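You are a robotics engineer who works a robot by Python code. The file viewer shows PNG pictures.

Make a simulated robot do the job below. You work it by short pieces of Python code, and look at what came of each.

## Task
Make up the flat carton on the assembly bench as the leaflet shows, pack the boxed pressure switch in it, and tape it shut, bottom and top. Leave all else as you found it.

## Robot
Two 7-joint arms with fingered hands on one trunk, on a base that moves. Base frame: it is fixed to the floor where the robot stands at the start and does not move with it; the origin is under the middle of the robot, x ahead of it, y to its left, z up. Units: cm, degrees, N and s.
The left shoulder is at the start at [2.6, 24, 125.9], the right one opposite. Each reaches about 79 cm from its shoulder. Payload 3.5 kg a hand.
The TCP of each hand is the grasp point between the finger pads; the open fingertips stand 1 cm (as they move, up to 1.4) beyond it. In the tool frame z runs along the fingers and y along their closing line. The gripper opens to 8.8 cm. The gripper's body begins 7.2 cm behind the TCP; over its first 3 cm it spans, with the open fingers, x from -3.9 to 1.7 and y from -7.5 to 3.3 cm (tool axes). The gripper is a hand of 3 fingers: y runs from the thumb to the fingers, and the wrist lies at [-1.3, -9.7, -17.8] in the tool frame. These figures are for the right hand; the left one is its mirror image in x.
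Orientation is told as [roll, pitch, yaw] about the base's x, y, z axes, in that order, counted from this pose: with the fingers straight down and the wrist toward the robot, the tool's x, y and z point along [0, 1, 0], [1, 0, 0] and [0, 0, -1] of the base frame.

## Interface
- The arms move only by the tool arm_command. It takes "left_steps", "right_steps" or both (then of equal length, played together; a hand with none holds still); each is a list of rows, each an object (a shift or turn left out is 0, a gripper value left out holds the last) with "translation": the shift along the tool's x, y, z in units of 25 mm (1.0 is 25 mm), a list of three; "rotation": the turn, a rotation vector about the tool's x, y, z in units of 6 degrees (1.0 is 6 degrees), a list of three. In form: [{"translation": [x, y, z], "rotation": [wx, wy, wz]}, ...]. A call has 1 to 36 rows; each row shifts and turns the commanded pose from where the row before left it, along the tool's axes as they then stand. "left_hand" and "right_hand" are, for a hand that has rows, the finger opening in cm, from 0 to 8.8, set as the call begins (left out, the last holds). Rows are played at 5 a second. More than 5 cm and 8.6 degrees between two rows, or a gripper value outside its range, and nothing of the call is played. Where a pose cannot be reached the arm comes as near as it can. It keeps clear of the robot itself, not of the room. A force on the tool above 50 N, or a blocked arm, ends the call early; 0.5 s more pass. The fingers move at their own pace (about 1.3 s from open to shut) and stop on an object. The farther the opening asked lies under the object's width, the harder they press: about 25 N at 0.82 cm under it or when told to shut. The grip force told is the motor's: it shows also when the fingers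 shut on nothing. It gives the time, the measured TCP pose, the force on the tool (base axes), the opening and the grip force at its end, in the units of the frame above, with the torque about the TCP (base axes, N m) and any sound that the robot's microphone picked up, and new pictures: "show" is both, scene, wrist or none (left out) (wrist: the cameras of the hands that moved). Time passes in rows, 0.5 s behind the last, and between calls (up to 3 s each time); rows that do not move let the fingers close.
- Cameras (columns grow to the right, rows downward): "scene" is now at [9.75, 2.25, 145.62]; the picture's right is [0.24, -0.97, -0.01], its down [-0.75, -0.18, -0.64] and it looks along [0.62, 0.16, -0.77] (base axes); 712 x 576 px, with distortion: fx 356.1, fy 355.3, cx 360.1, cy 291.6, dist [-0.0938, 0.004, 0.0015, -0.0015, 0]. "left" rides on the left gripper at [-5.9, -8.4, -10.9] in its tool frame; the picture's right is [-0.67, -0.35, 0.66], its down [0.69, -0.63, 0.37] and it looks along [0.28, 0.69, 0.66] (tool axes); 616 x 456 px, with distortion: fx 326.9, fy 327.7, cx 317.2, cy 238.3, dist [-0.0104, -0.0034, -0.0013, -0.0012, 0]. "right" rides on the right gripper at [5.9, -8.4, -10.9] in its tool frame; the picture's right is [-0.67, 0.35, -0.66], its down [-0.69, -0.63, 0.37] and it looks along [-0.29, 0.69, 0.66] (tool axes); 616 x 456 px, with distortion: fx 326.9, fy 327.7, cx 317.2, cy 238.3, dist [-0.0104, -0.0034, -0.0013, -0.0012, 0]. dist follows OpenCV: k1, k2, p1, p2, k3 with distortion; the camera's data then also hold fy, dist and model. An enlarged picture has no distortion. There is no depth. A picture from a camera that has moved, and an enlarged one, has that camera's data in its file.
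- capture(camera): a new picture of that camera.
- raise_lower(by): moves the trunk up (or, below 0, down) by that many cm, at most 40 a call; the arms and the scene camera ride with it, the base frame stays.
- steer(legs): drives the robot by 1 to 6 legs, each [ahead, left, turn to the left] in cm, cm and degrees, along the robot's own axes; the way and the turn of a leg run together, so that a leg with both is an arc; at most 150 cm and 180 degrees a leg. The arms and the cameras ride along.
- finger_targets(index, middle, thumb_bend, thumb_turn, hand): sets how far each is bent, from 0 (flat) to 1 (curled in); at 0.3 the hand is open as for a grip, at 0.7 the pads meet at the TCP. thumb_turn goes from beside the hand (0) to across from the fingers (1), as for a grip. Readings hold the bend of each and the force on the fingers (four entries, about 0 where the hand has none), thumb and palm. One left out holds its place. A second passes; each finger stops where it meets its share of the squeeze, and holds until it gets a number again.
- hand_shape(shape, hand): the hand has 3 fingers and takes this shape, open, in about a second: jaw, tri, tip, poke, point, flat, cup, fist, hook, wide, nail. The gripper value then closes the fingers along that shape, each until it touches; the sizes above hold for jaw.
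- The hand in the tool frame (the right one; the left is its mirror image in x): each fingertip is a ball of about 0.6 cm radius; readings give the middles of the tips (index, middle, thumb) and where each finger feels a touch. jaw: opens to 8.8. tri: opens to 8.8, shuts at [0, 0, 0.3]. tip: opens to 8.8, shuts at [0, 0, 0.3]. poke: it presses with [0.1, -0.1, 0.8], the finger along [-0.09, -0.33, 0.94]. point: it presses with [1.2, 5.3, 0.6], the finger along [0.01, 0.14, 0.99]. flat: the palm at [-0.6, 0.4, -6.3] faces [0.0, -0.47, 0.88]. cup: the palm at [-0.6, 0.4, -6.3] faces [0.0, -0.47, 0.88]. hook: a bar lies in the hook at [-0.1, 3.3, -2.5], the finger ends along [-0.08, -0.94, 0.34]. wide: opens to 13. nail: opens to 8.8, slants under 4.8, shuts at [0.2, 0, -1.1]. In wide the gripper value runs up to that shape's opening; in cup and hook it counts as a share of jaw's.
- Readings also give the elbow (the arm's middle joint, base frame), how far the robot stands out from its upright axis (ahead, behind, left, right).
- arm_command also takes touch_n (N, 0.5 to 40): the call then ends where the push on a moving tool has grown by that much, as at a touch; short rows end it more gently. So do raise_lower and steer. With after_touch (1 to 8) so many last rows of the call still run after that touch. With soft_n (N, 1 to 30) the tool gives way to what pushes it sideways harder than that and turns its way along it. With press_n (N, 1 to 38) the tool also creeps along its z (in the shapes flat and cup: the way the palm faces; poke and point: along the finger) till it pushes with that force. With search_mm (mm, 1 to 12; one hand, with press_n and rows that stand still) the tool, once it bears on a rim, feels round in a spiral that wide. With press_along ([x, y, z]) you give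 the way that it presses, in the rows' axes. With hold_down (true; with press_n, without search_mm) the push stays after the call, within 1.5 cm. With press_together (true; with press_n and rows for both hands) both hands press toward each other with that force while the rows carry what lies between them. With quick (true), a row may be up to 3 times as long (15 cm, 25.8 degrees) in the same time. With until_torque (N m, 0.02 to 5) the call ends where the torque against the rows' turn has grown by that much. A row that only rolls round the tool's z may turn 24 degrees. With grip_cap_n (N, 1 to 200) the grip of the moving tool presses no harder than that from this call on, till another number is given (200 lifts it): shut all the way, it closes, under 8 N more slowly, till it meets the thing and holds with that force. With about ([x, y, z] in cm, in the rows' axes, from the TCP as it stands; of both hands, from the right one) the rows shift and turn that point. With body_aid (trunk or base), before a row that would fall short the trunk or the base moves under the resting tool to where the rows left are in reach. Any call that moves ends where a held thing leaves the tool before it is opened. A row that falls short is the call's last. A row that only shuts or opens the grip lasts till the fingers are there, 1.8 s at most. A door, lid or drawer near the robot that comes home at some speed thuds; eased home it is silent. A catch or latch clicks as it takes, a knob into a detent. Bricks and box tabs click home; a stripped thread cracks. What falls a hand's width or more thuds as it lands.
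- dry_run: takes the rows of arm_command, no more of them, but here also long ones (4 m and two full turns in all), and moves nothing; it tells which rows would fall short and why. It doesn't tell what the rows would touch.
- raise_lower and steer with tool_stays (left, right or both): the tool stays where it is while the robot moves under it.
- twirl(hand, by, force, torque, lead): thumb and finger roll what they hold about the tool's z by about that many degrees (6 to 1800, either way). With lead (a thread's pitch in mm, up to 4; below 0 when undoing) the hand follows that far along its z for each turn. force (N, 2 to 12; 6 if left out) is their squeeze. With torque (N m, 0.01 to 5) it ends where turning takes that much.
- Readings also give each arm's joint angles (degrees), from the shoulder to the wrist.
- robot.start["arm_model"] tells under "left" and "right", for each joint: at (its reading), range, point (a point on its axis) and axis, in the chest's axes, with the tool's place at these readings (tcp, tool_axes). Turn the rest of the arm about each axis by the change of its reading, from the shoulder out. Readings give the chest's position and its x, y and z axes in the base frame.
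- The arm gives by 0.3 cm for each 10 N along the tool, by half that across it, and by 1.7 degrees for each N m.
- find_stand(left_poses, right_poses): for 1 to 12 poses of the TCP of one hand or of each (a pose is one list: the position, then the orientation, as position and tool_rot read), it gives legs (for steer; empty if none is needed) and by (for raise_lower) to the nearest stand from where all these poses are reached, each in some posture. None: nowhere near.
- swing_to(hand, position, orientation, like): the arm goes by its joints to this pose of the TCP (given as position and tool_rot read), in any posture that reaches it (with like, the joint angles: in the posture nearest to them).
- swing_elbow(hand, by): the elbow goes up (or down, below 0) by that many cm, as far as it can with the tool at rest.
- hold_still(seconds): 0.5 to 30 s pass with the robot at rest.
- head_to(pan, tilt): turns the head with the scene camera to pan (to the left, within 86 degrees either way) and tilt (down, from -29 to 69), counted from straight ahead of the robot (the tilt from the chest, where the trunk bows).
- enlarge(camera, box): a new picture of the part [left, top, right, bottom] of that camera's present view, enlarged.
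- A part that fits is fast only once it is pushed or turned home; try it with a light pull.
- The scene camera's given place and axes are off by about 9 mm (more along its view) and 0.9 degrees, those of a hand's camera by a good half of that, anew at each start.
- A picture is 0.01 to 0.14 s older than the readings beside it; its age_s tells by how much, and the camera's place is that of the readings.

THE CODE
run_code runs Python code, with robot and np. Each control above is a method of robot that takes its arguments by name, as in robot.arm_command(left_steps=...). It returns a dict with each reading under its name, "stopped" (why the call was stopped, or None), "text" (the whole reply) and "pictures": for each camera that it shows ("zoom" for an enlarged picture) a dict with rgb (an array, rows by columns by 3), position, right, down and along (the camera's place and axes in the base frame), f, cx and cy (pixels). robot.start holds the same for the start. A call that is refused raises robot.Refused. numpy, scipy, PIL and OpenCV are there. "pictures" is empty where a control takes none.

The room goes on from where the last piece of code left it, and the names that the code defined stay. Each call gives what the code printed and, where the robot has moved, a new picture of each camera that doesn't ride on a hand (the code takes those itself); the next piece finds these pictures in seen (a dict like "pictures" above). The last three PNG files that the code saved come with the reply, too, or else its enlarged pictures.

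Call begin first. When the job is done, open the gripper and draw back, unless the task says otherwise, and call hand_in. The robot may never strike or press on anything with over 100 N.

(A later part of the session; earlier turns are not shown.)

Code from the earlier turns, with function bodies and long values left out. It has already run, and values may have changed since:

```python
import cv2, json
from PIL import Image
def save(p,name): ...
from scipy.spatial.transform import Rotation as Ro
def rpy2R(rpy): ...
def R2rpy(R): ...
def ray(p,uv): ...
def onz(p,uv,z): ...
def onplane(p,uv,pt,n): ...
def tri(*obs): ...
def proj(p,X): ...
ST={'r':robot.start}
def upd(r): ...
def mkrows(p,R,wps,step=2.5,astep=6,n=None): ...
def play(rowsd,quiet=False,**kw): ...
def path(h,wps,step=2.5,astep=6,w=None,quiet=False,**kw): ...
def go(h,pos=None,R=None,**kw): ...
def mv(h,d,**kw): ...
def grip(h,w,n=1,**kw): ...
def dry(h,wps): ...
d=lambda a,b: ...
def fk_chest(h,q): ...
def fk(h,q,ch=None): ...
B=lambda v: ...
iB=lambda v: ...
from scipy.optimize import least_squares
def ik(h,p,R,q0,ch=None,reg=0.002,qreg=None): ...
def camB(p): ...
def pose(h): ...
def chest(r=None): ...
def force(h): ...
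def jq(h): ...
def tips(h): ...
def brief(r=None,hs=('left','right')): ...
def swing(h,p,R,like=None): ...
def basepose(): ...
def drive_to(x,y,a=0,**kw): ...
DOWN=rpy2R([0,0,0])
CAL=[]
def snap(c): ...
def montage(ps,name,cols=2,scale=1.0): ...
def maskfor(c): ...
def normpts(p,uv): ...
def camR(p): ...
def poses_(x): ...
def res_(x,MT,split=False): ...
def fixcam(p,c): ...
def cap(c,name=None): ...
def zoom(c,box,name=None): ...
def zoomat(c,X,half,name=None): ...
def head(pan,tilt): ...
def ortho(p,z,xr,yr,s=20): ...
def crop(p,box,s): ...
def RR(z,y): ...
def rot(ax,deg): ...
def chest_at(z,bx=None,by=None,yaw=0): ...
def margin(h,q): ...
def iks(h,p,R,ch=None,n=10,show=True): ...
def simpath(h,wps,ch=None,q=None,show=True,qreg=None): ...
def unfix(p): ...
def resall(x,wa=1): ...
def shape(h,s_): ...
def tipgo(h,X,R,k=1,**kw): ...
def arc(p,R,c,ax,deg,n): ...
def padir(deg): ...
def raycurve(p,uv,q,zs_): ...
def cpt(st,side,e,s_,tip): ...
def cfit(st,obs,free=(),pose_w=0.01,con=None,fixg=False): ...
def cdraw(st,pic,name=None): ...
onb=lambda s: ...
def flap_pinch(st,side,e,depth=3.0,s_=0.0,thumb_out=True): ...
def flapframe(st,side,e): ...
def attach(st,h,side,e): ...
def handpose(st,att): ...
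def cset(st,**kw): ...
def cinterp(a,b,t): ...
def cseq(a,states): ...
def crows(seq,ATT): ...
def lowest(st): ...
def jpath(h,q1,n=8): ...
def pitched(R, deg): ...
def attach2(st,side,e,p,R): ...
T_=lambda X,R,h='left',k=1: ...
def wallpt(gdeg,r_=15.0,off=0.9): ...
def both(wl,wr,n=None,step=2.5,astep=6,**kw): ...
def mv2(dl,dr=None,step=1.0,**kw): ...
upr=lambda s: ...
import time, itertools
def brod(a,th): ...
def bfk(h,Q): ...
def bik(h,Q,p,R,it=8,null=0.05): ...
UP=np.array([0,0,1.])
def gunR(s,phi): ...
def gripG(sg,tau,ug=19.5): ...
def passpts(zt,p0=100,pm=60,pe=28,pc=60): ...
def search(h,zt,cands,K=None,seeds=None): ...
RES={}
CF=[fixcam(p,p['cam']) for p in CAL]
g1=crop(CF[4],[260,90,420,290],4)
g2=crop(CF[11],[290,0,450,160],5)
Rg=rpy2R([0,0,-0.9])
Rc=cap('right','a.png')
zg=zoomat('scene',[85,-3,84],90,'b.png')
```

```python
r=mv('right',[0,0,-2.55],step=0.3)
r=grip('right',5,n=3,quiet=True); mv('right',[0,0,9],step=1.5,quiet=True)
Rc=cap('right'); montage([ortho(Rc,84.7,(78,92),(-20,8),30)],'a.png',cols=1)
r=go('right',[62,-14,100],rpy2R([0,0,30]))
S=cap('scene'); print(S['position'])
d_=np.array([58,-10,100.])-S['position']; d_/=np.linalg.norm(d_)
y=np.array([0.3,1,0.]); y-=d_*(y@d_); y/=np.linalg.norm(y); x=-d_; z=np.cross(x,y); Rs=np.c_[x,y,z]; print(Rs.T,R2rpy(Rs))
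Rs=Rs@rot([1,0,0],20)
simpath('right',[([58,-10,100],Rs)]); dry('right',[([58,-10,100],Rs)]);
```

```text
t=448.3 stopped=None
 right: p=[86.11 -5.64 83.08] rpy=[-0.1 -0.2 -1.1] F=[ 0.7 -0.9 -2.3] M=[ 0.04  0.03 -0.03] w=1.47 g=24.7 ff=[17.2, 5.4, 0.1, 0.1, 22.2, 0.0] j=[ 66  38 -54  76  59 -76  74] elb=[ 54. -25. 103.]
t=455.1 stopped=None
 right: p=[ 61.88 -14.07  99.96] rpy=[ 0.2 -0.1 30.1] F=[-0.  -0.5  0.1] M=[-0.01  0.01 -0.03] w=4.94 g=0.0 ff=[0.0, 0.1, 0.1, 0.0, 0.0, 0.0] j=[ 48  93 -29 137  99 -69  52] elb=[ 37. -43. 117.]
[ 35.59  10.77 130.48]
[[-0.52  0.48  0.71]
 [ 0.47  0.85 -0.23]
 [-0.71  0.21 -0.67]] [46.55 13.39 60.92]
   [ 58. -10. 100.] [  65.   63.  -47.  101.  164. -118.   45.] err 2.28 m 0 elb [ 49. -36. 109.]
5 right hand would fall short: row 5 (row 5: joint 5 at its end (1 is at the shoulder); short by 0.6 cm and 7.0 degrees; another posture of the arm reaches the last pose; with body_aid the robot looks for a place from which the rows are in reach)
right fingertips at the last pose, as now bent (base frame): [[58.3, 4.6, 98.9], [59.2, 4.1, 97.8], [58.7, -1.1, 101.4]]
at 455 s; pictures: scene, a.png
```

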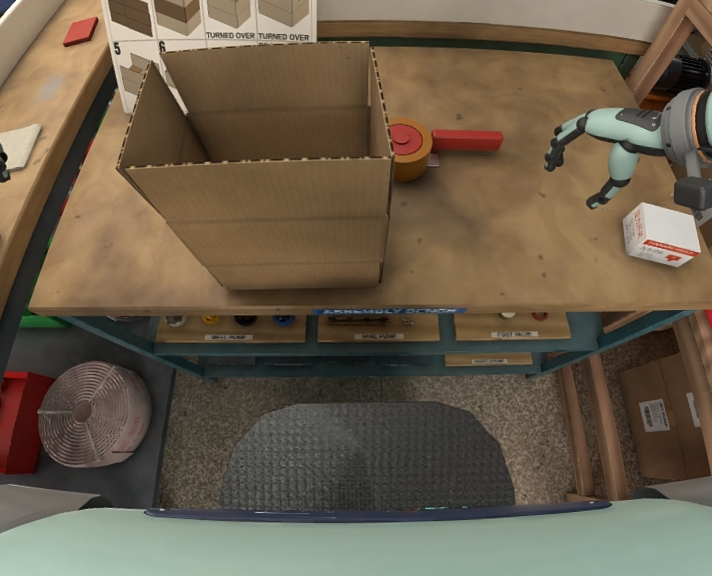

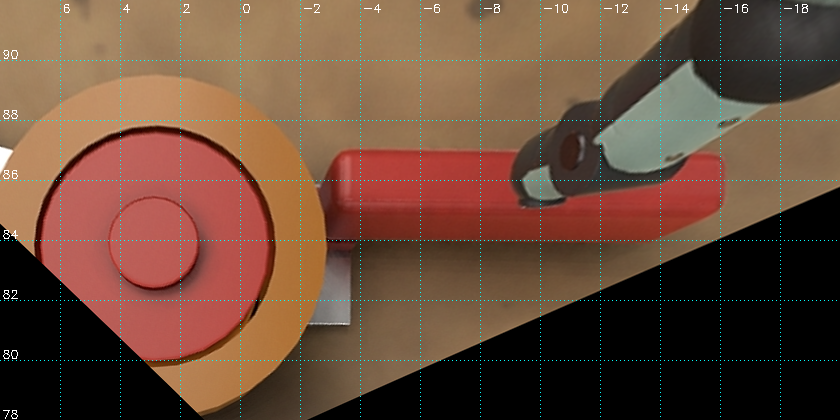

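```python
Rs=rpy2R([35,10,55])
r=go('right',[58,-9,100],Rs)
def toolortho(pic,h,x=0.3,yr=(-9,11),zr=(-13,3),s=20):
    p,R=pose(h); ys=np.arange(yr[1],yr[0],-1/s); zs_=np.arange(zr[0],zr[1],1/s); Zz,Yy=np.meshgrid(zs_,ys,indexing='ij')
    uv=proj(pic,np.c_[np.full(Yy.size,x),Yy.ravel(),Zz.ravel()]@R.T+p).reshape(*Yy.shape,2).astype(np.float32)
    im=cv2.remap(np.array(pic['rgb'],np.uint8),uv[...,0],uv[...,1],cv2.INTER_CUBIC).copy()
    for z_ in range(-12,3,2):
        v=int((z_-zr[0])*s); im[v,::5]=(0,255,255); cv2.putText(im,str(z_),(2,v-2),0,0.35,(255,255,255),1)
    for y_ in range(-8,11,2):
        u=int((yr[1]-y_)*s); im[::5,u]=(0,255,255); cv2.putText(im,str(y_),(u+2,10),0,0.35,(255,255,255),1)
    return im
def fing(h,i=None,m=None,tb=None,tt=None):
    kw={k:v for k,v in dict(index=i,middle=m,thumb_bend=tb,thumb_turn=tt).items() if v is not None}
    r=upd(robot.finger_targets(hand=h,**kw)); print(kw,'->',r[h+'_bend'],r[h+'_fingertips'],r[h+'_finger forces']); return r
ims=[]; c0=pose('right')[0]+pose('right')[1]@[0,0,-4]
def shot(): ims.append(toolortho(zoomat('scene',c0,120),'right'))
shot()
for a in ((0.5,0.5,0.3,1),(0.7,0.7,0.3,1),(0.85,0.85,0.3,1),(1,1,0.3,1),(1,1,1,1)):
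    fing('right',*a); upd(robot.hold_still(seconds=0.5)); shot()
montage(ims,'a.png',cols=3); ims=[]
for s_ in ('hook','fist','cup','wide','tri'):
    r=shape('right',s_); upd(robot.hold_still(seconds=0.5)); print(s_,ST['r']['right_bend'],ST['r']['right_fingertips']); shot()
    if s_=='hook': grip('right',0,n=5,quiet=True); print(ST['r']['right_bend'],ST['r']['right_fingertips']); shot()
montage(ims,'b.png',cols=3); shape('right','jaw');
```

```text
t=456.8 stopped=None
 right: p=[ 58.05  -9.06 100.18] rpy=[35.2  9.8 55.1] F=[ 0.1 -1.1 -0.1] M=[-0.01  0.01 -0.03] w=4.94 g=0.2 ff=[0.0, 0.0, 0.0, 0.0, 0.0, 0.1] j=[ 54  79 -36 117 146 -84  29] elb=[ 42. -41. 112.]
{'index': 0.5, 'middle': 0.5, 'thumb_bend': 0.3, 'thumb_turn': 1} -> [0.5, 0.49, 0.33, 0.97] [[0.52, 2.84, 0.34], [-1.03, 2.8, 0.4], [0.02, -4.97, 0.1]] [0.1, 0.1, 0.0, 0.1, 0.1, 0.0]
{'index': 0.7, 'middle': 0.7, 'thumb_bend': 0.3, 'thumb_turn': 1} -> [0.69, 0.69, 0.34, 0.97] [[0.51, 0.67, 0.43], [-0.99, 0.61, 0.34], [0.02, -4.97, 0.1]] [0.1, 0.0, 0.0, 0.0, 0.1, 0.1]
{'index': 0.85, 'middle': 0.85, 'thumb_bend': 0.3, 'thumb_turn': 1} -> [0.78, 0.82, 0.34, 0.98] [[0.41, -0.88, -0.76], [-0.94, -1.07, -1.8], [0.02, -4.97, 0.1]] [0.0, 0.1, 0.0, 0.0, 0.0, 0.0]
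{'index': 1, 'middle': 1, 'thumb_bend': 0.3, 'thumb_turn': 1} -> [0.93, 0.98, 0.33, 0.99] [[0.24, -1.28, -3.65], [-0.76, -0.81, -4.62], [0.02, -4.97, 0.1]] [0.0, 0.1, 0.1, 0.0, 0.1, 0.0]
{'index': 1, 'middle': 1, 'thumb_bend': 1, 'thumb_turn': 1} -> [1.0, 1.0, 0.9, 0.97] [[0.57, -0.18, -4.87], [-0.78, -0.6, -4.9], [0.51, 1.54, -0.87]] [0.1, 0.0, 0.0, 0.0, 0.0, 0.0]
hook [0.59, 0.52, 0.75, 0.13] [[0.75, 2.83, -1.35], [-0.89, 3.04, -0.73], [4.13, 4.09, -3.53]]
[1.0, 1.0, 0.8, 0.13] [[0.71, 0.1, -5.2], [-0.8, 0.14, -5.04], [3.28, 4.39, -3.54]]
fist [0.99, 1.0, 0.86, 0.84] [[0.43, -0.37, -4.64], [-0.79, -0.65, -4.89], [1.73, 1.75, -1.6]]
cup [0.0, 0.0, 0.77, 0.25] [[1.55, 8.11, -1.96], [-0.78, 9.25, -1.97], [4.49, 3.39, -2.87]]
wide [0.13, 0.15, 0.0, 1.0] [[0.54, 7.1, -1.23], [-0.84, 7.05, -1.17], [0.02, -7.1, -1.27]]
tri [0.31, 0.3, 0.3, 0.97] [[0.69, 4.95, 0.34], [-0.69, 5.05, 0.28], [-0.02, -5.0, 0.18]]
at 477 s; pictures: scene, a.png, b.png
```

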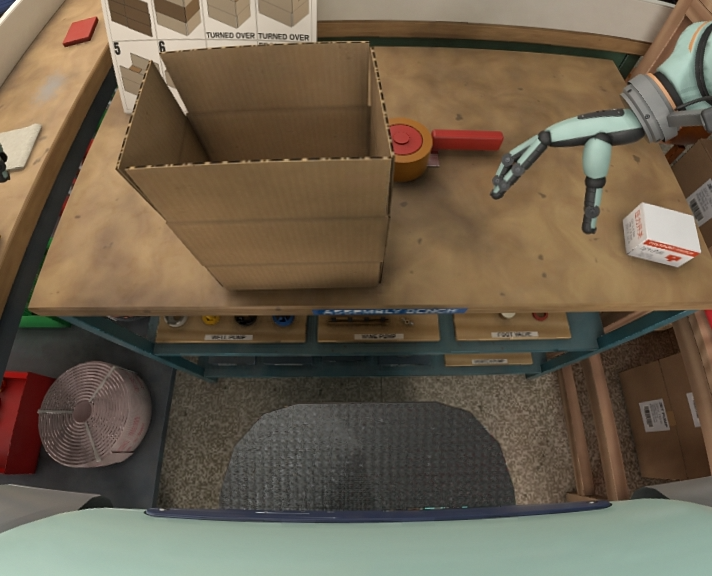

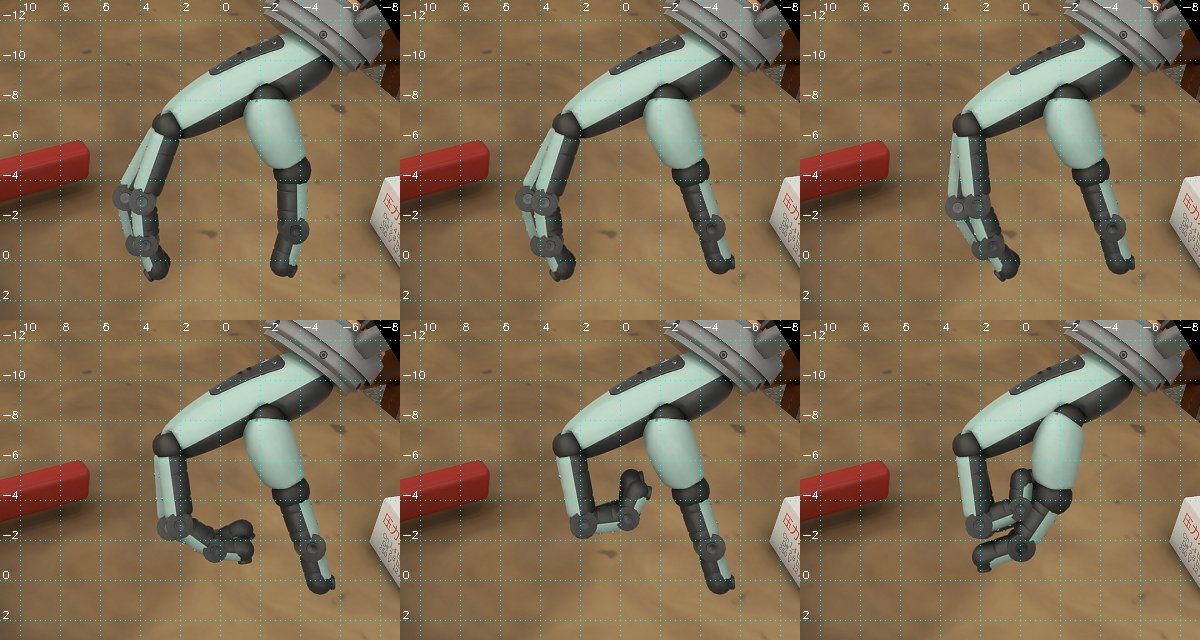

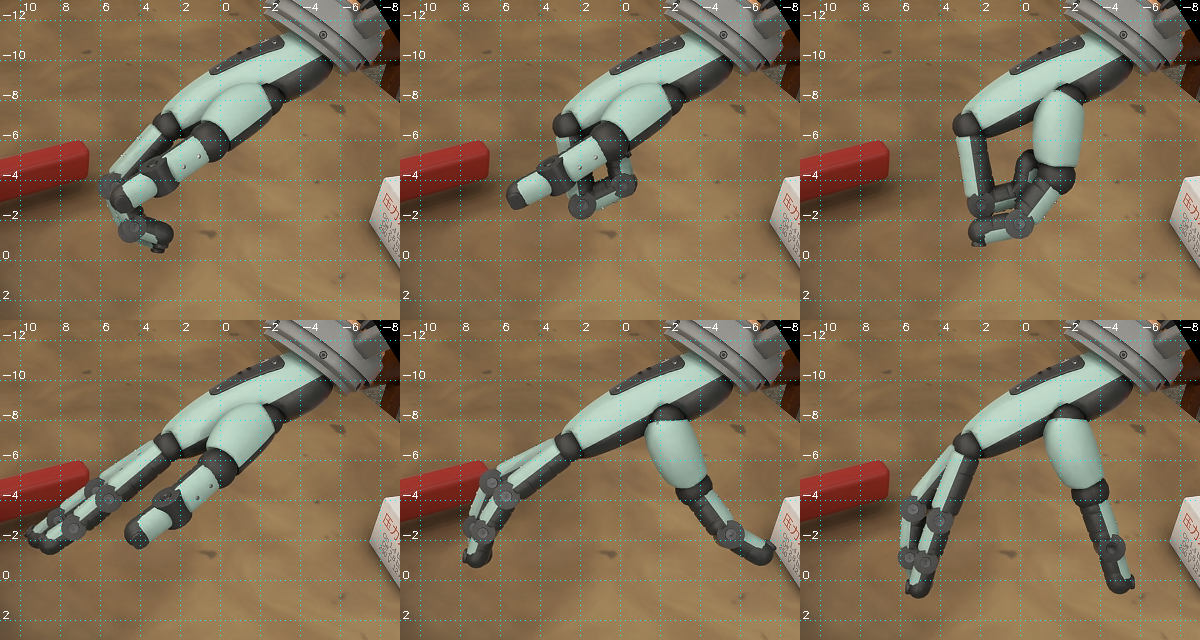

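```python
def gripG(sg,rho,ug=20.5):
    R=rot([0,1,0],rho)@RR([0,0,-1],[sg,0,0]); return np.array([3.65,ug,0])-R@np.array([0,0.7,-4.6]),R
def phases(zt):
    K1=[(-13.4,zt-5,98),(-13.4,zt,98),(-12.2,zt+1.2,92),(-7,zt+1.2,80),(-2,zt+1.2,70)]
    K2=[(-2,zt+1.2,70),(5,zt+1.2,55),(12.2,zt+1.2,35),(13.4,zt-6,33),(14,zt-6,48),(14,zt-6,65)]
    return K1,K2
cands=list(itertools.product((-1,1),(-60,-30,0,30,60),range(90,211,30),(46,54,62),(-15,0,15),(114,124,136)))
for zt in (98.9,90.8):
    K1,K2=phases(zt)
    for nm,K in (('p1',K1),('p2',K2),('all',K1+K2[1:])):
        sc,Qs=search('right',zt,cands,K=K); RES[zt,nm]=(sc,Qs)
    for sg in(-1,1):
        for rho in (-60,-30,0,30,60):
            print(zt,' A ' if sg<0 else " A'",rho,[tuple(int(max(s_ for s_,c in zip(RES[zt,nm][0],cands) if c[:3]==(sg,rho,hd))) for nm in('p1','p2','all')) for hd in range(90,211,30)])
```

```text
98.9  A  -60 [(44, 13, 13), (37, 30, 28), (29, 23, 13), (26, 36, 2), (11, 37, 11)]
98.9  A  -30 [(35, 22, 22), (38, 26, 26), (31, 19, 10), (-3, 20, -8), (-12, 35, -12)]
98.9  A  0 [(45, 28, 28), (43, 34, 23), (14, 29, 6), (-17, 18, -17), (-28, 8, -30)]
98.9  A  30 [(46, 37, 37), (44, 40, 30), (-12, 31, -12), (-29, 7, -29), (-49, -21, -49)]
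98.9  A  60 [(55, 43, 41), (-1, 43, -11), (-27, 11, -27), (-50, -22, -50), (-46, -11, -46)]
98.9  A' -60 [(11, -32, -29), (22, 0, 1), (34, 21, 21), (31, 36, 25), (26, 36, 24)]
98.9  A' -30 [(23, -9, -9), (34, 15, 15), (31, 33, 22), (26, 27, 17), (23, 35, 3)]
98.9  A' 0 [(35, 9, 7), (31, 27, 19), (30, 28, 17), (29, 21, 7), (29, 43, -2)]
98.9  A' 30 [(33, 19, 14), (28, 27, 25), (31, 20, 12), (29, 27, 0), (-5, 43, -5)]
98.9  A' 60 [(33, 24, 24), (38, 28, 22), (31, 31, 14), (-7, 20, -11), (-20, 18, -20)]
90.8  A  -60 [(41, 8, 8), (30, 30, 18), (22, 20, 15), (19, 39, 5), (7, 44, 7)]
90.8  A  -30 [(34, 19, 17), (34, 28, 28), (29, 21, 12), (-3, 29, -8), (-14, 30, -14)]
90.8  A  0 [(41, 26, 25), (40, 34, 20), (2, 31, 2), (-17, 21, -17), (-27, 9, -32)]
90.8  A  30 [(41, 33, 28), (41, 34, 28), (-13, 33, -13), (-30, 11, -30), (-49, -17, -49)]
90.8  A  60 [(53, 41, 39), (-1, 40, -16), (-29, 21, -30), (-47, -18, -47), (-44, -9, -44)]
90.8  A' -60 [(7, -36, -34), (20, -7, -7), (34, 21, 21), (28, 34, 23), (28, 38, 16)]
90.8  A' -30 [(21, -16, -16), (34, 13, 13), (32, 32, 21), (28, 28, 14), (21, 27, 8)]
90.8  A' 0 [(35, 4, 4), (29, 25, 18), (29, 26, 17), (27, 29, 4), (26, 42, 16)]
90.8  A' 30 [(31, 16, 12), (26, 28, 18), (29, 22, 13), (24, 38, -2), (-6, 35, -6)]
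90.8  A' 60 [(23, 21, 18), (33, 29, 20), (32, 29, 13), (-8, 25, -9), (-23, 21, -23)]
at 477 s; pictures: none, as the robot has not moved
```

```python
wps=[([80,-12,94],DOWN),([85.95,-6.3,88],Rg),([85.95,-6.3,83.0],Rg)]
r=path('right',wps,w=5,step=2); 
r=grip('right',0,n=5)
wps=[([84,-14,83.0],rpy2R([0,0,-20])),([74,-20,83.0],rpy2R([0,0,-45])),([66,-20,83.0],rpy2R([0,0,-62]))]
simpath('right',wps); r=dry('right',wps)
```

```text
t=482.6 stopped=None
 right: p=[86.04 -6.26 82.8 ] rpy=[ 0.   0.2 -1. ] F=[ 0.7 -0.9 -0.2] M=[-0.02 -0.03 -0.01] w=5.05 g=0.0 ff=[0.0, 0.1, 0.0, 0.0, 0.1, 0.0] j=[ 68  40 -59  76  61 -73  75] elb=[ 54. -26. 104.]
t=485.2 stopped=None
 right: p=[86.03 -6.24 82.78] rpy=[ 0.   0.2 -0.9] F=[-0.2  1.1  0.3] M=[ 0.04 -0.04  0.06] w=1.37 g=25.2 ff=[16.1, 7.1, 0.0, 0.0, 23.5, 0.1] j=[ 68  40 -59  76  61 -73  75] elb=[ 54. -26. 104.]
   [ 84. -14.  83.] [ 56.  41. -42.  82.  55. -92.  89.] err 0.0 m 62 elb [ 51. -28. 100.]
   [ 74. -20.  83.] [  34.   34.  -19.  104.   53. -129.  116.] err 0.0 m 35 elb [ 43. -28.  92.]
   [ 66. -20.  83.] [  23.   11.   -5.  118.   40. -153.  123.] err 0.0 m 11 elb [ 37. -19.  85.]
6 every row is in reach
right fingertips at the last pose, as now bent (base frame): [[69.6, -7.3, 82.7], [68.6, -8.1, 82.7], [67.5, -5.2, 82.8]]
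at 485 s; pictures: scene
```

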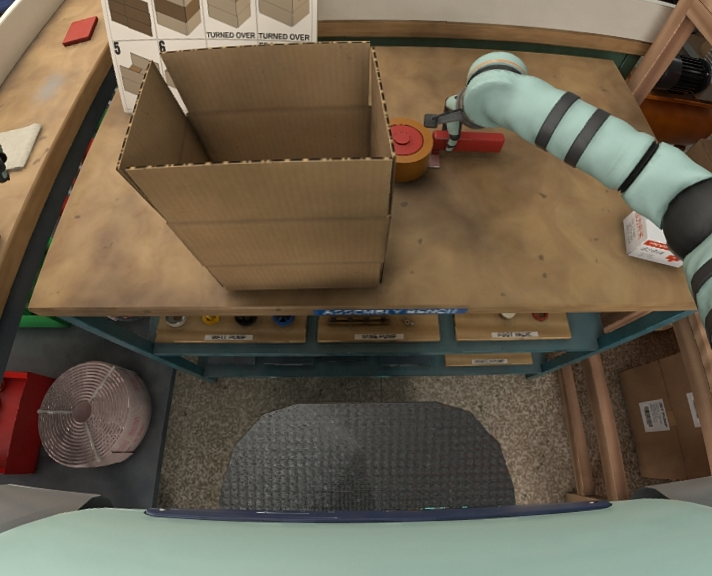

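```python
wps=[([84,-14,82.9],rpy2R([0,0,-20])),([76,-20,82.9],rpy2R([0,0,-45])),([70,-20,82.9],rpy2R([0,0,-66]))]
r=path('right',wps,step=1,astep=3)
r=grip('right',5,n=3,quiet=True); mv('right',[0,0,9],step=1.5,quiet=True)
r=path('right',[([70,-20,98],rpy2R([0,0,0])),([62,-24,98],rpy2R([0,0,70]))])
zg=zoomat('scene',[72,-16,84],130,'b.png')
montage([ortho(zg,85.4,(55,95),(-35,0),20)],'a.png',cols=1)
```

```text
t=491.6 stopped=None
 right: p=[ 69.77 -20.13  82.86] rpy=[  0.   0. -66.] F=[-1.   0.1 -1.3] M=[-0.04 -0.01  0.01] w=1.29 g=25.6 ff=[16.1, 7.7, 0.1, 0.0, 23.9, 0.0] j=[  55   58  -57  110   89 -137  173] elb=[ 48. -35. 104.]
t=499.7 stopped=None
 right: p=[ 61.86 -23.9   97.99] rpy=[-0.3 -0.1 70. ] F=[ 0.4 -0.2 -0.1] M=[ 0.01 -0.03  0.  ] w=5.13 g=0.0 ff=[0.0, 0.0, 0.0, 0.0, 0.0, 0.0] j=[  24   60   14  112  138 -122    4] elb=[ 36. -40. 100.]
at 500 s; pictures: scene, b.png, a.png
```

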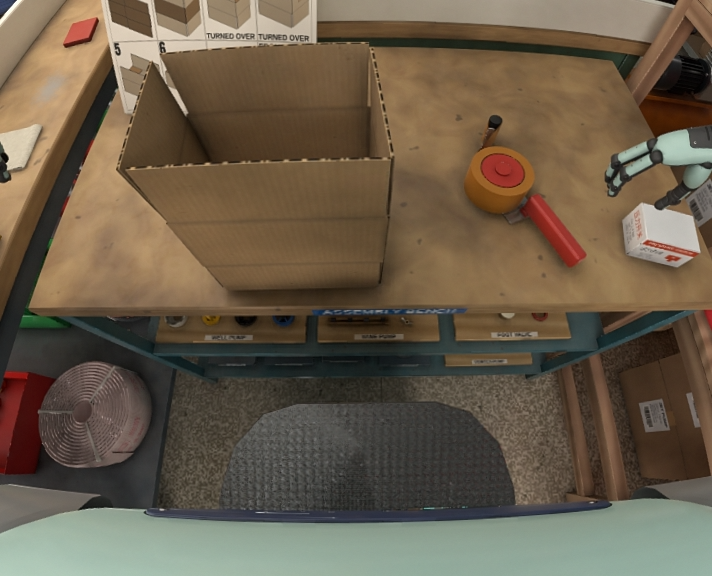

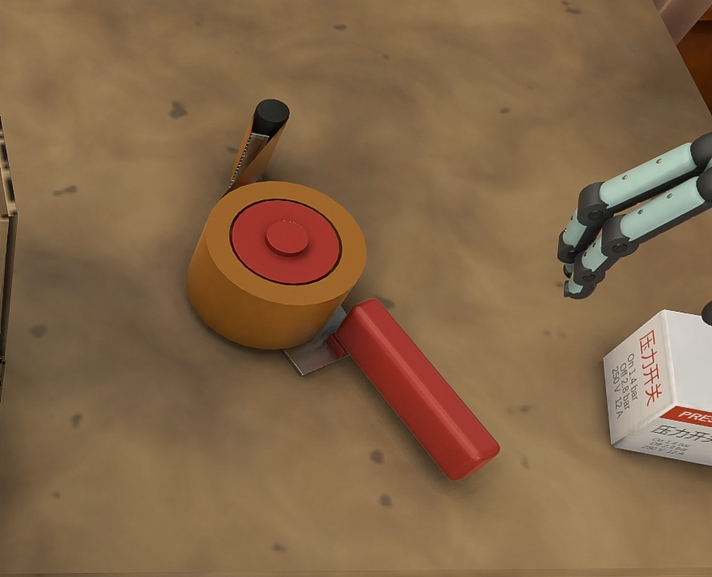

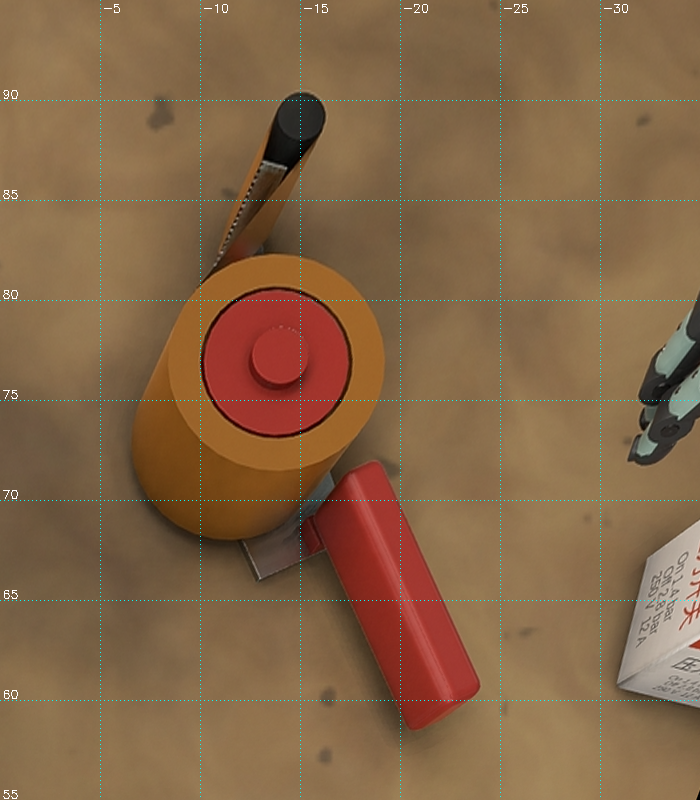

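```python
GP=dict(roller=[0,0,2.7],rollerb=[0,0,-2.6],hub=[6.14,10.6,2.9],hend=[3.65,29.3,1.7],hroot=[3.65,16.5,1.7],plate=[7.45,18.14,-2.7],blade=[2.65,1.15,2.5],bladeb=[2.65,1.15,-2.5])
def gpt(G,k): return G[0]+G[1]@np.array(GP[k] if isinstance(k,str) else k,float)
def gdraw(G,pic,name=None,im=None):
    im=np.array(pic['rgb'],np.uint8).copy() if im is None else im; th=np.linspace(0,2*np.pi,40)
    def pl(P,closed=True,col=(0,255,0)):
        P=np.array(P)@G[1].T+G[0]
        if ((P-pic['position'])@pic['along']).min()<2: return
        q=proj(pic,P)
        if np.abs(q).max()<4000: cv2.polylines(im,[q.round().astype(np.int32)],closed,col,1)
    for c,r_,ws in(((0,0),1.2,(2.7,-2.6)),((6.14,10.6),5.4,(2.4,-2.4)),((6.14,10.6),1.4,(2.9,))):
        for w_ in ws: pl(np.c_[c[0]+r_*np.cos(th),c[1]+r_*np.sin(th),np.full(40,w_)],col=(0,255,0) if w_>0 else (0,160,255))
    for w_ in(1.7,-1.7): pl([[2.65,16.3,w_],[4.65,16.3,w_],[4.65,29.3,w_],[2.65,29.3,w_]],col=(0,255,0) if w_>0 else (0,160,255))
    pl([GP['blade'],GP['bladeb']],False,(255,255,0))
    if name: Image.fromarray(im).save(name)
    return im
def gfit(G,obs,flat=False,wp=0.02):
    def mk(x): return (G[0]+x[:3],Ro.from_rotvec(np.radians(x[3:])).as_matrix()@G[1])
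    def f(x):
        g=mk(x); out=[]
        for pic,uv,k in obs:
            X=gpt(g,k); out+=list((proj(pic,X)[0]-uv)*((X-pic['position'])@pic['along'])/pic['f'])
        if flat: out+=[(g[0][2]-83)*10,g[1][0,2]*200,g[1][1,2]*200]
        return np.r_[out,x*wp]
    s=least_squares(f,np.zeros(6)); g=mk(s.x); print('gun',g[0],g[1].T.round(3).tolist(),'res',np.linalg.norm(s.fun[:2*len(obs)].reshape(-1,2),axis=1),'d',s.x); return g
def gflat(p,hd): u=padir(hd); return (np.array([p[0],p[1],83.]),np.c_[padir(hd-90),u,UP])
G=gfit(gflat([89,-14.9],204.9),[(zg,(271,111),'roller'),(zg,(287,237),'hub'),(zg,(302,374),'plate')],flat=True); gdraw(G,zg,'a.png')
Xp=gpt(G,[3.65,20,-0.1]); Rp=RR([0,0,-1],G[1][:,0]); print(Xp,R2rpy(Rp))
wps=[(Xp+[0,0,6],Rp),(Xp,Rp),([60,-16,82.9],rpy2R([0,0,85])),([53,-16,82.9],rpy2R([0,0,80]))]
simpath('right',wps); r=dry('right',wps)
```

```text
gun [ 88.97 -14.79  83.  ] [[-0.42, 0.907, 0.0], [-0.907, -0.42, 0.0], [0.0, -0.0, 1.0]] res [0.15 0.05 0.15] d [-0.03  0.11 -0.    0.    0.   -0.06]
[ 69.29 -19.88  82.9 ] [  0.     0.   114.84]
   [ 69.29 -19.88  88.9 ] [  47.   48.  -15.   79.  148. -142.  -32.] err 0.0 m 16 elb [ 47. -33. 100.]
   [ 69.29 -19.88  82.9 ] [  43.   42.  -13.   74.  137. -138.  -41.] err 0.0 m 26 elb [ 46. -31.  97.]
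   [ 60.  -16.   82.9] [  17.   44.   -3.  113.  116. -111.  -19.] err 0.0 m 31 elb [ 34. -35.  92.]
   [ 53.  -16.   82.9] [   2.   47.    2.  128.  112. -104.  -16.] err 0.0 m 16 elb [ 27. -36.  93.]
7 every row is in reach
right fingertips at the last pose, as now bent (base frame): [[54.7, -2.1, 82.4], [56.0, -2.0, 82.5], [55.3, -8.3, 82.5]]
at 500 s; pictures: scene, a.png
```

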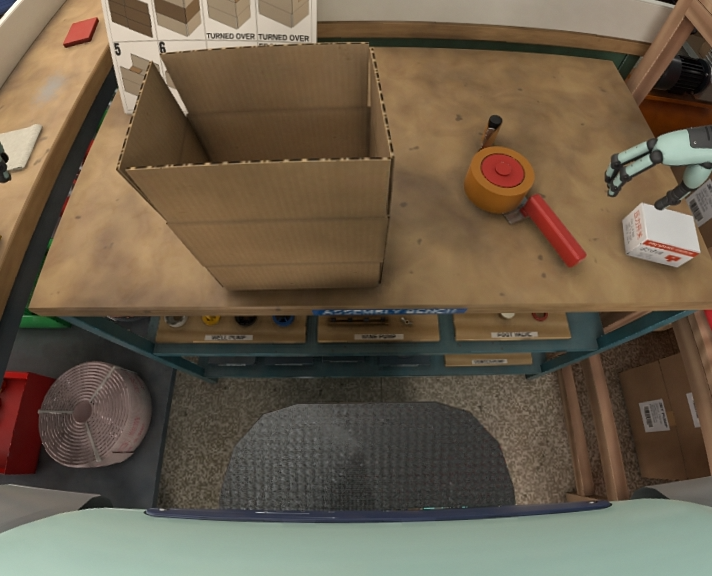

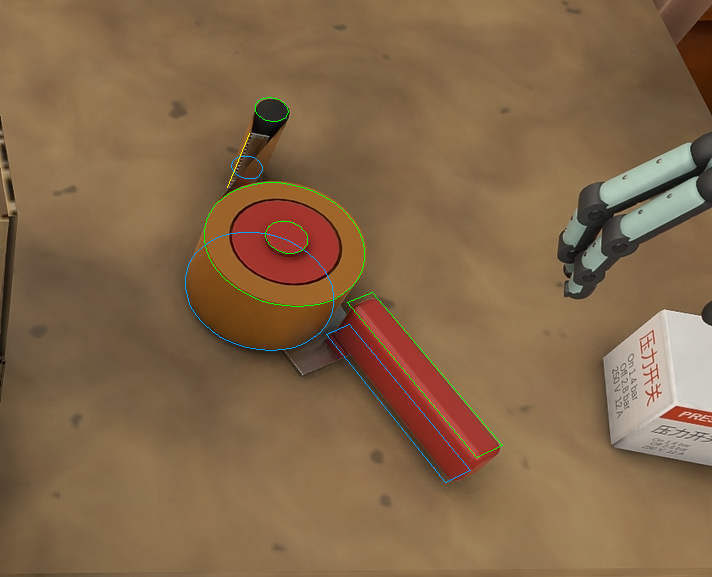

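```python
r=path('right',[(Xp+[0,0,7],Rp),(Xp,Rp)],step=1.5); r=grip('right',0,n=5)
r=path('right',[([61,-18,82.9],rpy2R([0,0,90])),([52,-16,82.9],rpy2R([0,0,87]))],step=0.8,astep=3)
r=grip('right',6,n=3,quiet=True); mv('right',[0,0,7],step=1.5,quiet=True)
G=gflat([72,-20],177); zg=zoomat('scene',[58,-16,84],140,'b.png'); gdraw(G,zg,'b.png'); Rc=cap('right'); gdraw(G,Rc,'a.png');
```

```text
t=502.7 stopped=None
 right: p=[ 69.43 -19.83  82.95] rpy=[  0.2  -0.1 115. ] F=[ 0.5  0.2 -0.4] M=[ 0.01 -0.   -0.01] w=5.13 g=0.1 ff=[0.0, 0.0, 0.1, 0.1, 0.0, 0.0] j=[  43   42  -12   74  137 -140  -40] elb=[ 46. -31.  97.]
t=504.9 stopped=None
 right: p=[ 69.38 -19.84  82.96] rpy=[  0.2   0.  114.9] F=[ 1.1 -0.7  0.6] M=[ 0.01  0.04 -0.04] w=1.03 g=25.1 ff=[18.7, 7.1, 0.0, 0.0, 27.0, 0.1] j=[  43   42  -12   75  137 -140  -40] elb=[ 46. -31.  96.]
t=509.9 stopped=None
 right: p=[ 51.74 -15.94  82.91] rpy=[-0.3 -0.3 87. ] F=[ 2.5 -0.7  3.4] M=[-0.    0.03 -0.02] w=1.07 g=25.5 ff=[19.9, 6.4, 0.0, 0.1, 26.3, 0.1] j=[   2   42    5  128  119 -116  -17] elb=[ 27. -34.  91.]
at 513 s; pictures: scene, b.png, a.png
```

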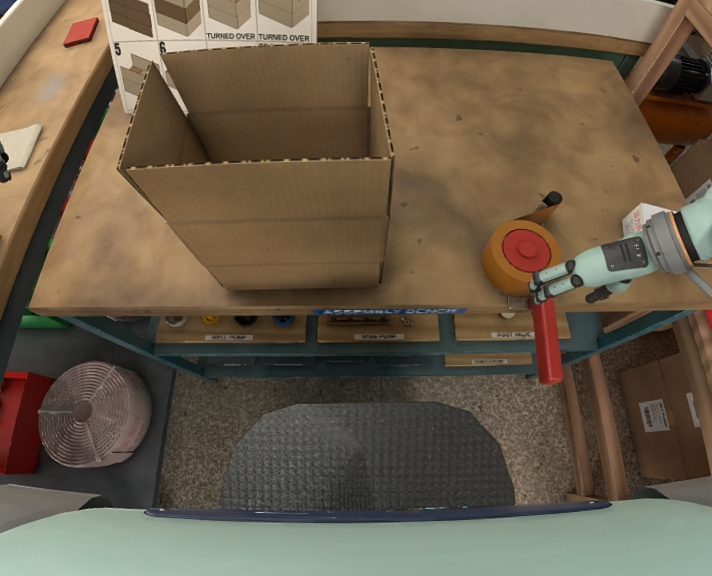

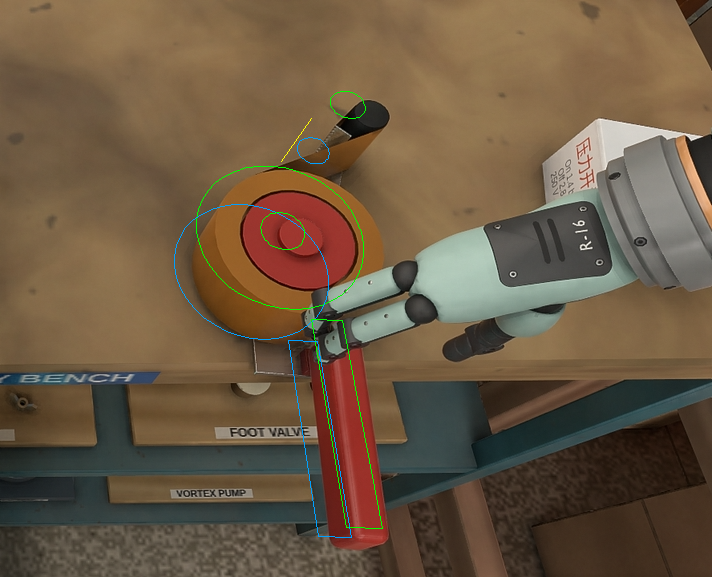

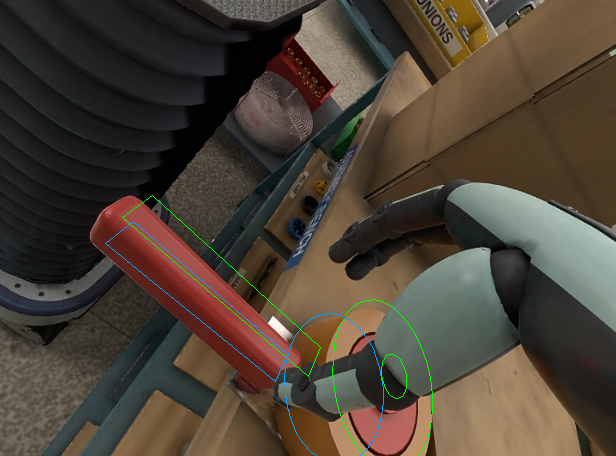

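```python
G=gfit(G,[(zg,(369,115),'roller'),(zg,(302,235),'hub'),(zg,(255,372),'plate')],flat=True); montage([gdraw(G,zg),gdraw(G,Rc)],'a.png')
gp,gR=gripG(1,0,21); Xp=G[0]+G[1]@gp; Rp=G[1]@gR; print(Xp,R2rpy(Rp))
r=go('right',Xp+[0,0,9],Rp,w=6.5)
r=go('right',Xp+[0,0,-0.3],Rp,step=0.5,touch_n=2.5)
zoomat('scene',Xp,100,'b.png'); cap('right','c.png');
```

```text
gun [ 71.29 -21.47  83.  ] [[0.094, 0.996, 0.0], [-0.996, 0.094, 0.0], [0.0, -0.0, 1.0]] res [0.23 0.16 0.11] d [-0.71 -1.47 -0.    0.    0.   -2.38]
[ 50.66 -16.57  78.4 ] [ 0.   -0.   84.62]
t=514.0 stopped=None
 right: p=[ 50.47 -16.67  87.44] rpy=[-0.2  0.  84.9] F=[-0.2 -0.4 -0.6] M=[-0.01  0.01 -0.01] w=6.48 g=0.0 ff=[0.1, 0.0, 0.0, 0.0, 0.0, 0.1] j=[   2   49   10  134  126 -114  -10] elb=[ 27. -37.  94.]
t=518.6 stopped=stopped in row 19 (right hand): the force on the tool changed by as much as was asked; the commanded pose now lies on the row's line, as far along as the tool got
 right: p=[ 50.79 -16.39  78.47] rpy=[ 0.   0.  84.6] F=[ 0.6 -0.1  2.1] M=[ 0.01  0.01 -0.02] w=6.48 g=0.0 ff=[0.1, 0.1, 0.0, 0.1, 0.0, 1.4] j=[  -3   35    5  125  111 -115  -24] elb=[ 24. -32.  89.]
  > stopped in row 19 (right hand): the force on the tool changed by as much as was asked; the commanded pose now lies on the row's line, as far along as the tool got
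at 519 s; pictures: scene, a.png, b.png, c.png
```

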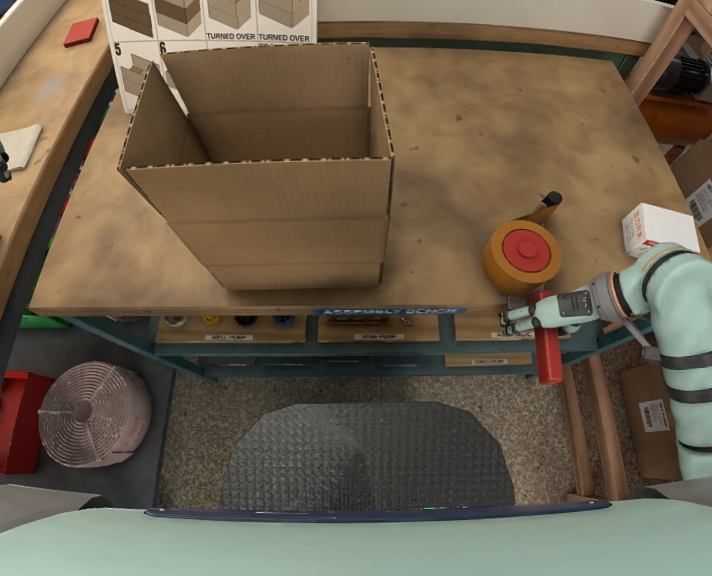

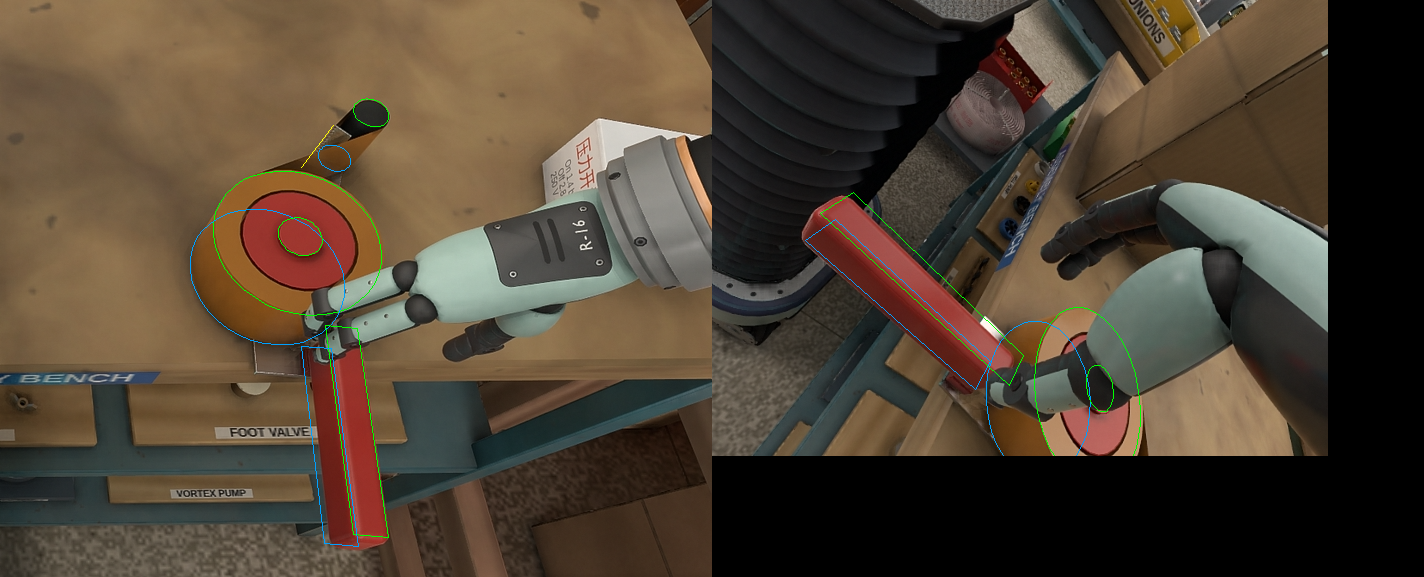

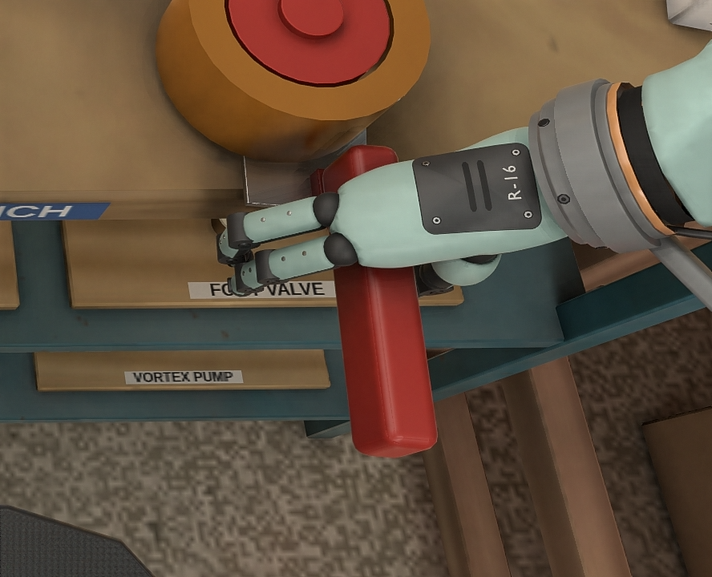

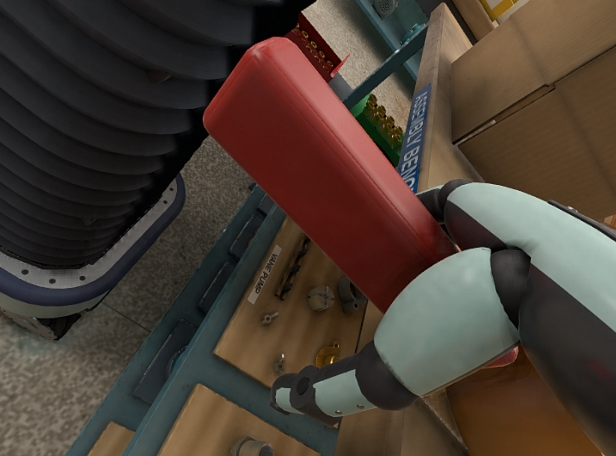

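```python
fing('right',0.66,0.66,0.55,1); fing('right',1,1,1,1); upd(robot.hold_still(seconds=1.5)); brief(hs=('right',)); print(ST['r']['right_bend'],ST['r']['right_fingertips']); print([l for l in ST['r']['text'].split('\n') if 'touch' in l])
zoomat('scene',Xp,130,'b.png'); cap('right','c.png');
```

```text
{'index': 0.66, 'middle': 0.66, 'thumb_bend': 0.55, 'thumb_turn': 1} -> [0.65, 0.65, 0.55, 1.0] [[0.42, 1.08, 0.42], [-0.88, 1.09, 0.32], [-0.02, -2.31, 0.21]] [0.0, 0.0, 0.0, 0.0, 0.1, 1.4]
{'index': 1, 'middle': 1, 'thumb_bend': 1, 'thumb_turn': 1} -> [0.71, 0.82, 0.68, 1.0] [[0.52, 0.67, 0.04], [-0.85, -1.36, -1.7], [0.06, 0.23, -0.39]] [0.0, 0.0, 0.1, 0.0, 0.1, 2.7]
t=522.4 stopped=None
 right: p=[ 50.89 -16.27  78.36] rpy=[ 0.3  0.2 84.5] F=[-0.5 -1.1 -0.2] M=[-0.1   0.17 -0.07] w=0.0 g=23.6 ff=[0.1, 18.4, 0.0, 0.0, 19.7, 7.9] j=[  -3   35    5  125  111 -115  -24] elb=[ 24. -32.  89.]
[0.72, 0.89, 0.78, 1.0] [[0.59, 0.51, -0.03], [-0.99, -1.5, -2.94], [0.1, 0.97, -0.94]]
['right_touch: [-, [-0.6, 0.41, -2.41], [-0.37, -0.92, -2.53]]']
at 522 s; pictures: scene, b.png, c.png
```

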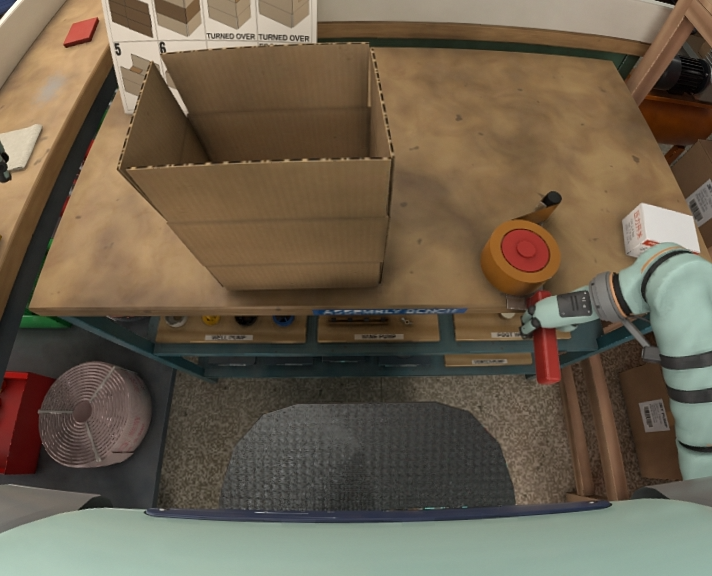

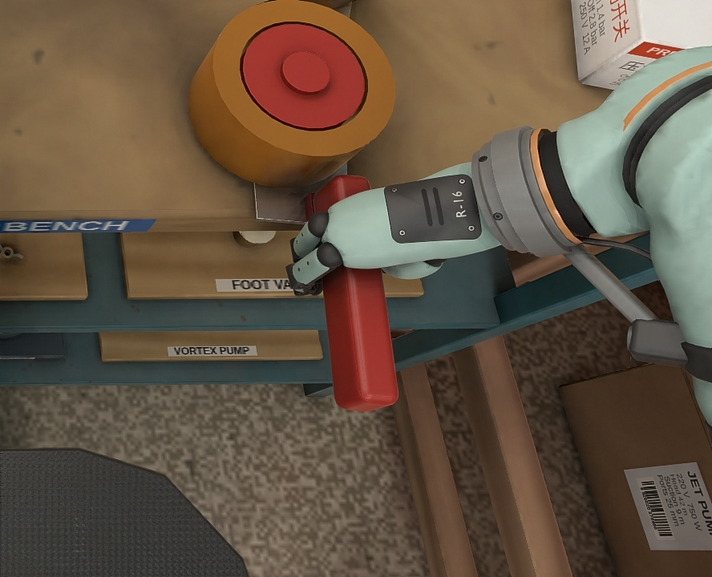

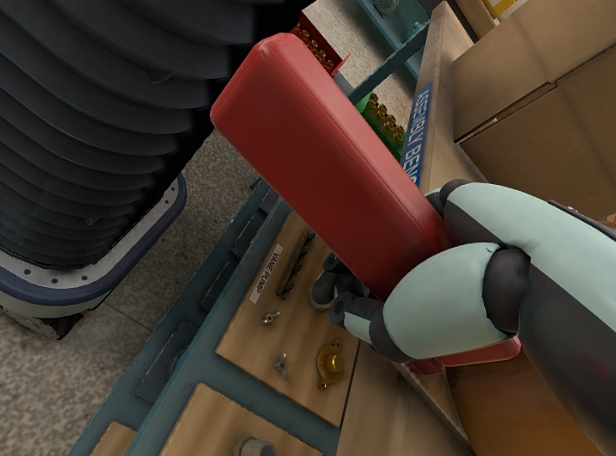

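```python
def touch(h): print([l for l in ST['r']['text'].split('\n') if h+'_touch' in l], ST['r'][h+'_bend'],ST['r'][h+'_fingertips'])
fing('right',None,None,0.3,None); fing('right',1,1); upd(robot.hold_still(seconds=1.5)); brief(hs=('right',)); touch('right')
cap('right','a.png')
fing('right',None,None,1,None); upd(robot.hold_still(seconds=1.5)); brief(hs=('right',)); touch('right')
zoomat('scene',Xp,130,'b.png'); cap('right','c.png');
```

```text
{'thumb_bend': 0.3} -> [0.79, 0.92, 0.36, 0.98] [[0.38, -1.04, -0.97], [-1.02, -1.78, -3.39], [0.26, -3.65, 0.34]] [2.0, 22.9, 0.0, 0.0, 0.1, 23.1]
{'index': 1, 'middle': 1} -> [0.86, 0.91, 0.37, 1.0] [[0.22, -1.32, -2.42], [-0.73, -1.41, -3.31], [0.27, -4.58, 0.18]] [24.4, 17.9, 0.0, 0.0, 0.0, 32.3]
t=526.1 stopped=None
 right: p=[ 50.85 -16.26  78.32] rpy=[ 0.3  0.  84.5] F=[0.4 0.1 0.8] M=[ 0.04 -0.07 -0.03] w=2.67 g=38.8 ff=[26.4, 17.4, 0.1, 0.1, 0.0, 33.8] j=[  -3   35    5  125  111 -115  -24] elb=[ 24. -32.  89.]
['right_touch: [[0.71, 1.41, -3.01], [-0.75, -0.91, -3.24], -]'] [0.87, 0.91, 0.36, 1.0] [[0.29, -1.47, -2.47], [-0.73, -1.41, -3.31], [0.27, -4.58, 0.18]]
{'thumb_bend': 1} -> [0.86, 0.9, 0.68, 1.0] [[0.36, -0.98, -2.61], [-0.67, -1.13, -3.29], [0.26, -0.45, -0.24]] [11.3, 39.1, 0.0, 0.1, 0.0, 28.6]
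t=528.9 stopped=None
 right: p=[ 50.85 -16.29  78.28] rpy=[ 0.4  0.3 84.4] F=[ 1.2 -0.2  0. ] M=[-0.15 -0.02 -0.09] w=0.9 g=39.6 ff=[10.7, 39.5, 0.1, 0.0, 0.0, 29.0] j=[  -3   35    5  125  110 -115  -23] elb=[ 24. -32.  89.]
['right_touch: [[0.79, 1.69, -3.0], [-0.62, -0.98, -3.08], -]'] [0.86, 0.9, 0.68, 1.0] [[0.42, -0.89, -2.68], [-0.67, -1.13, -3.29], [0.33, -0.29, -0.37]]
at 529 s; pictures: scene, a.png, b.png, c.png
```

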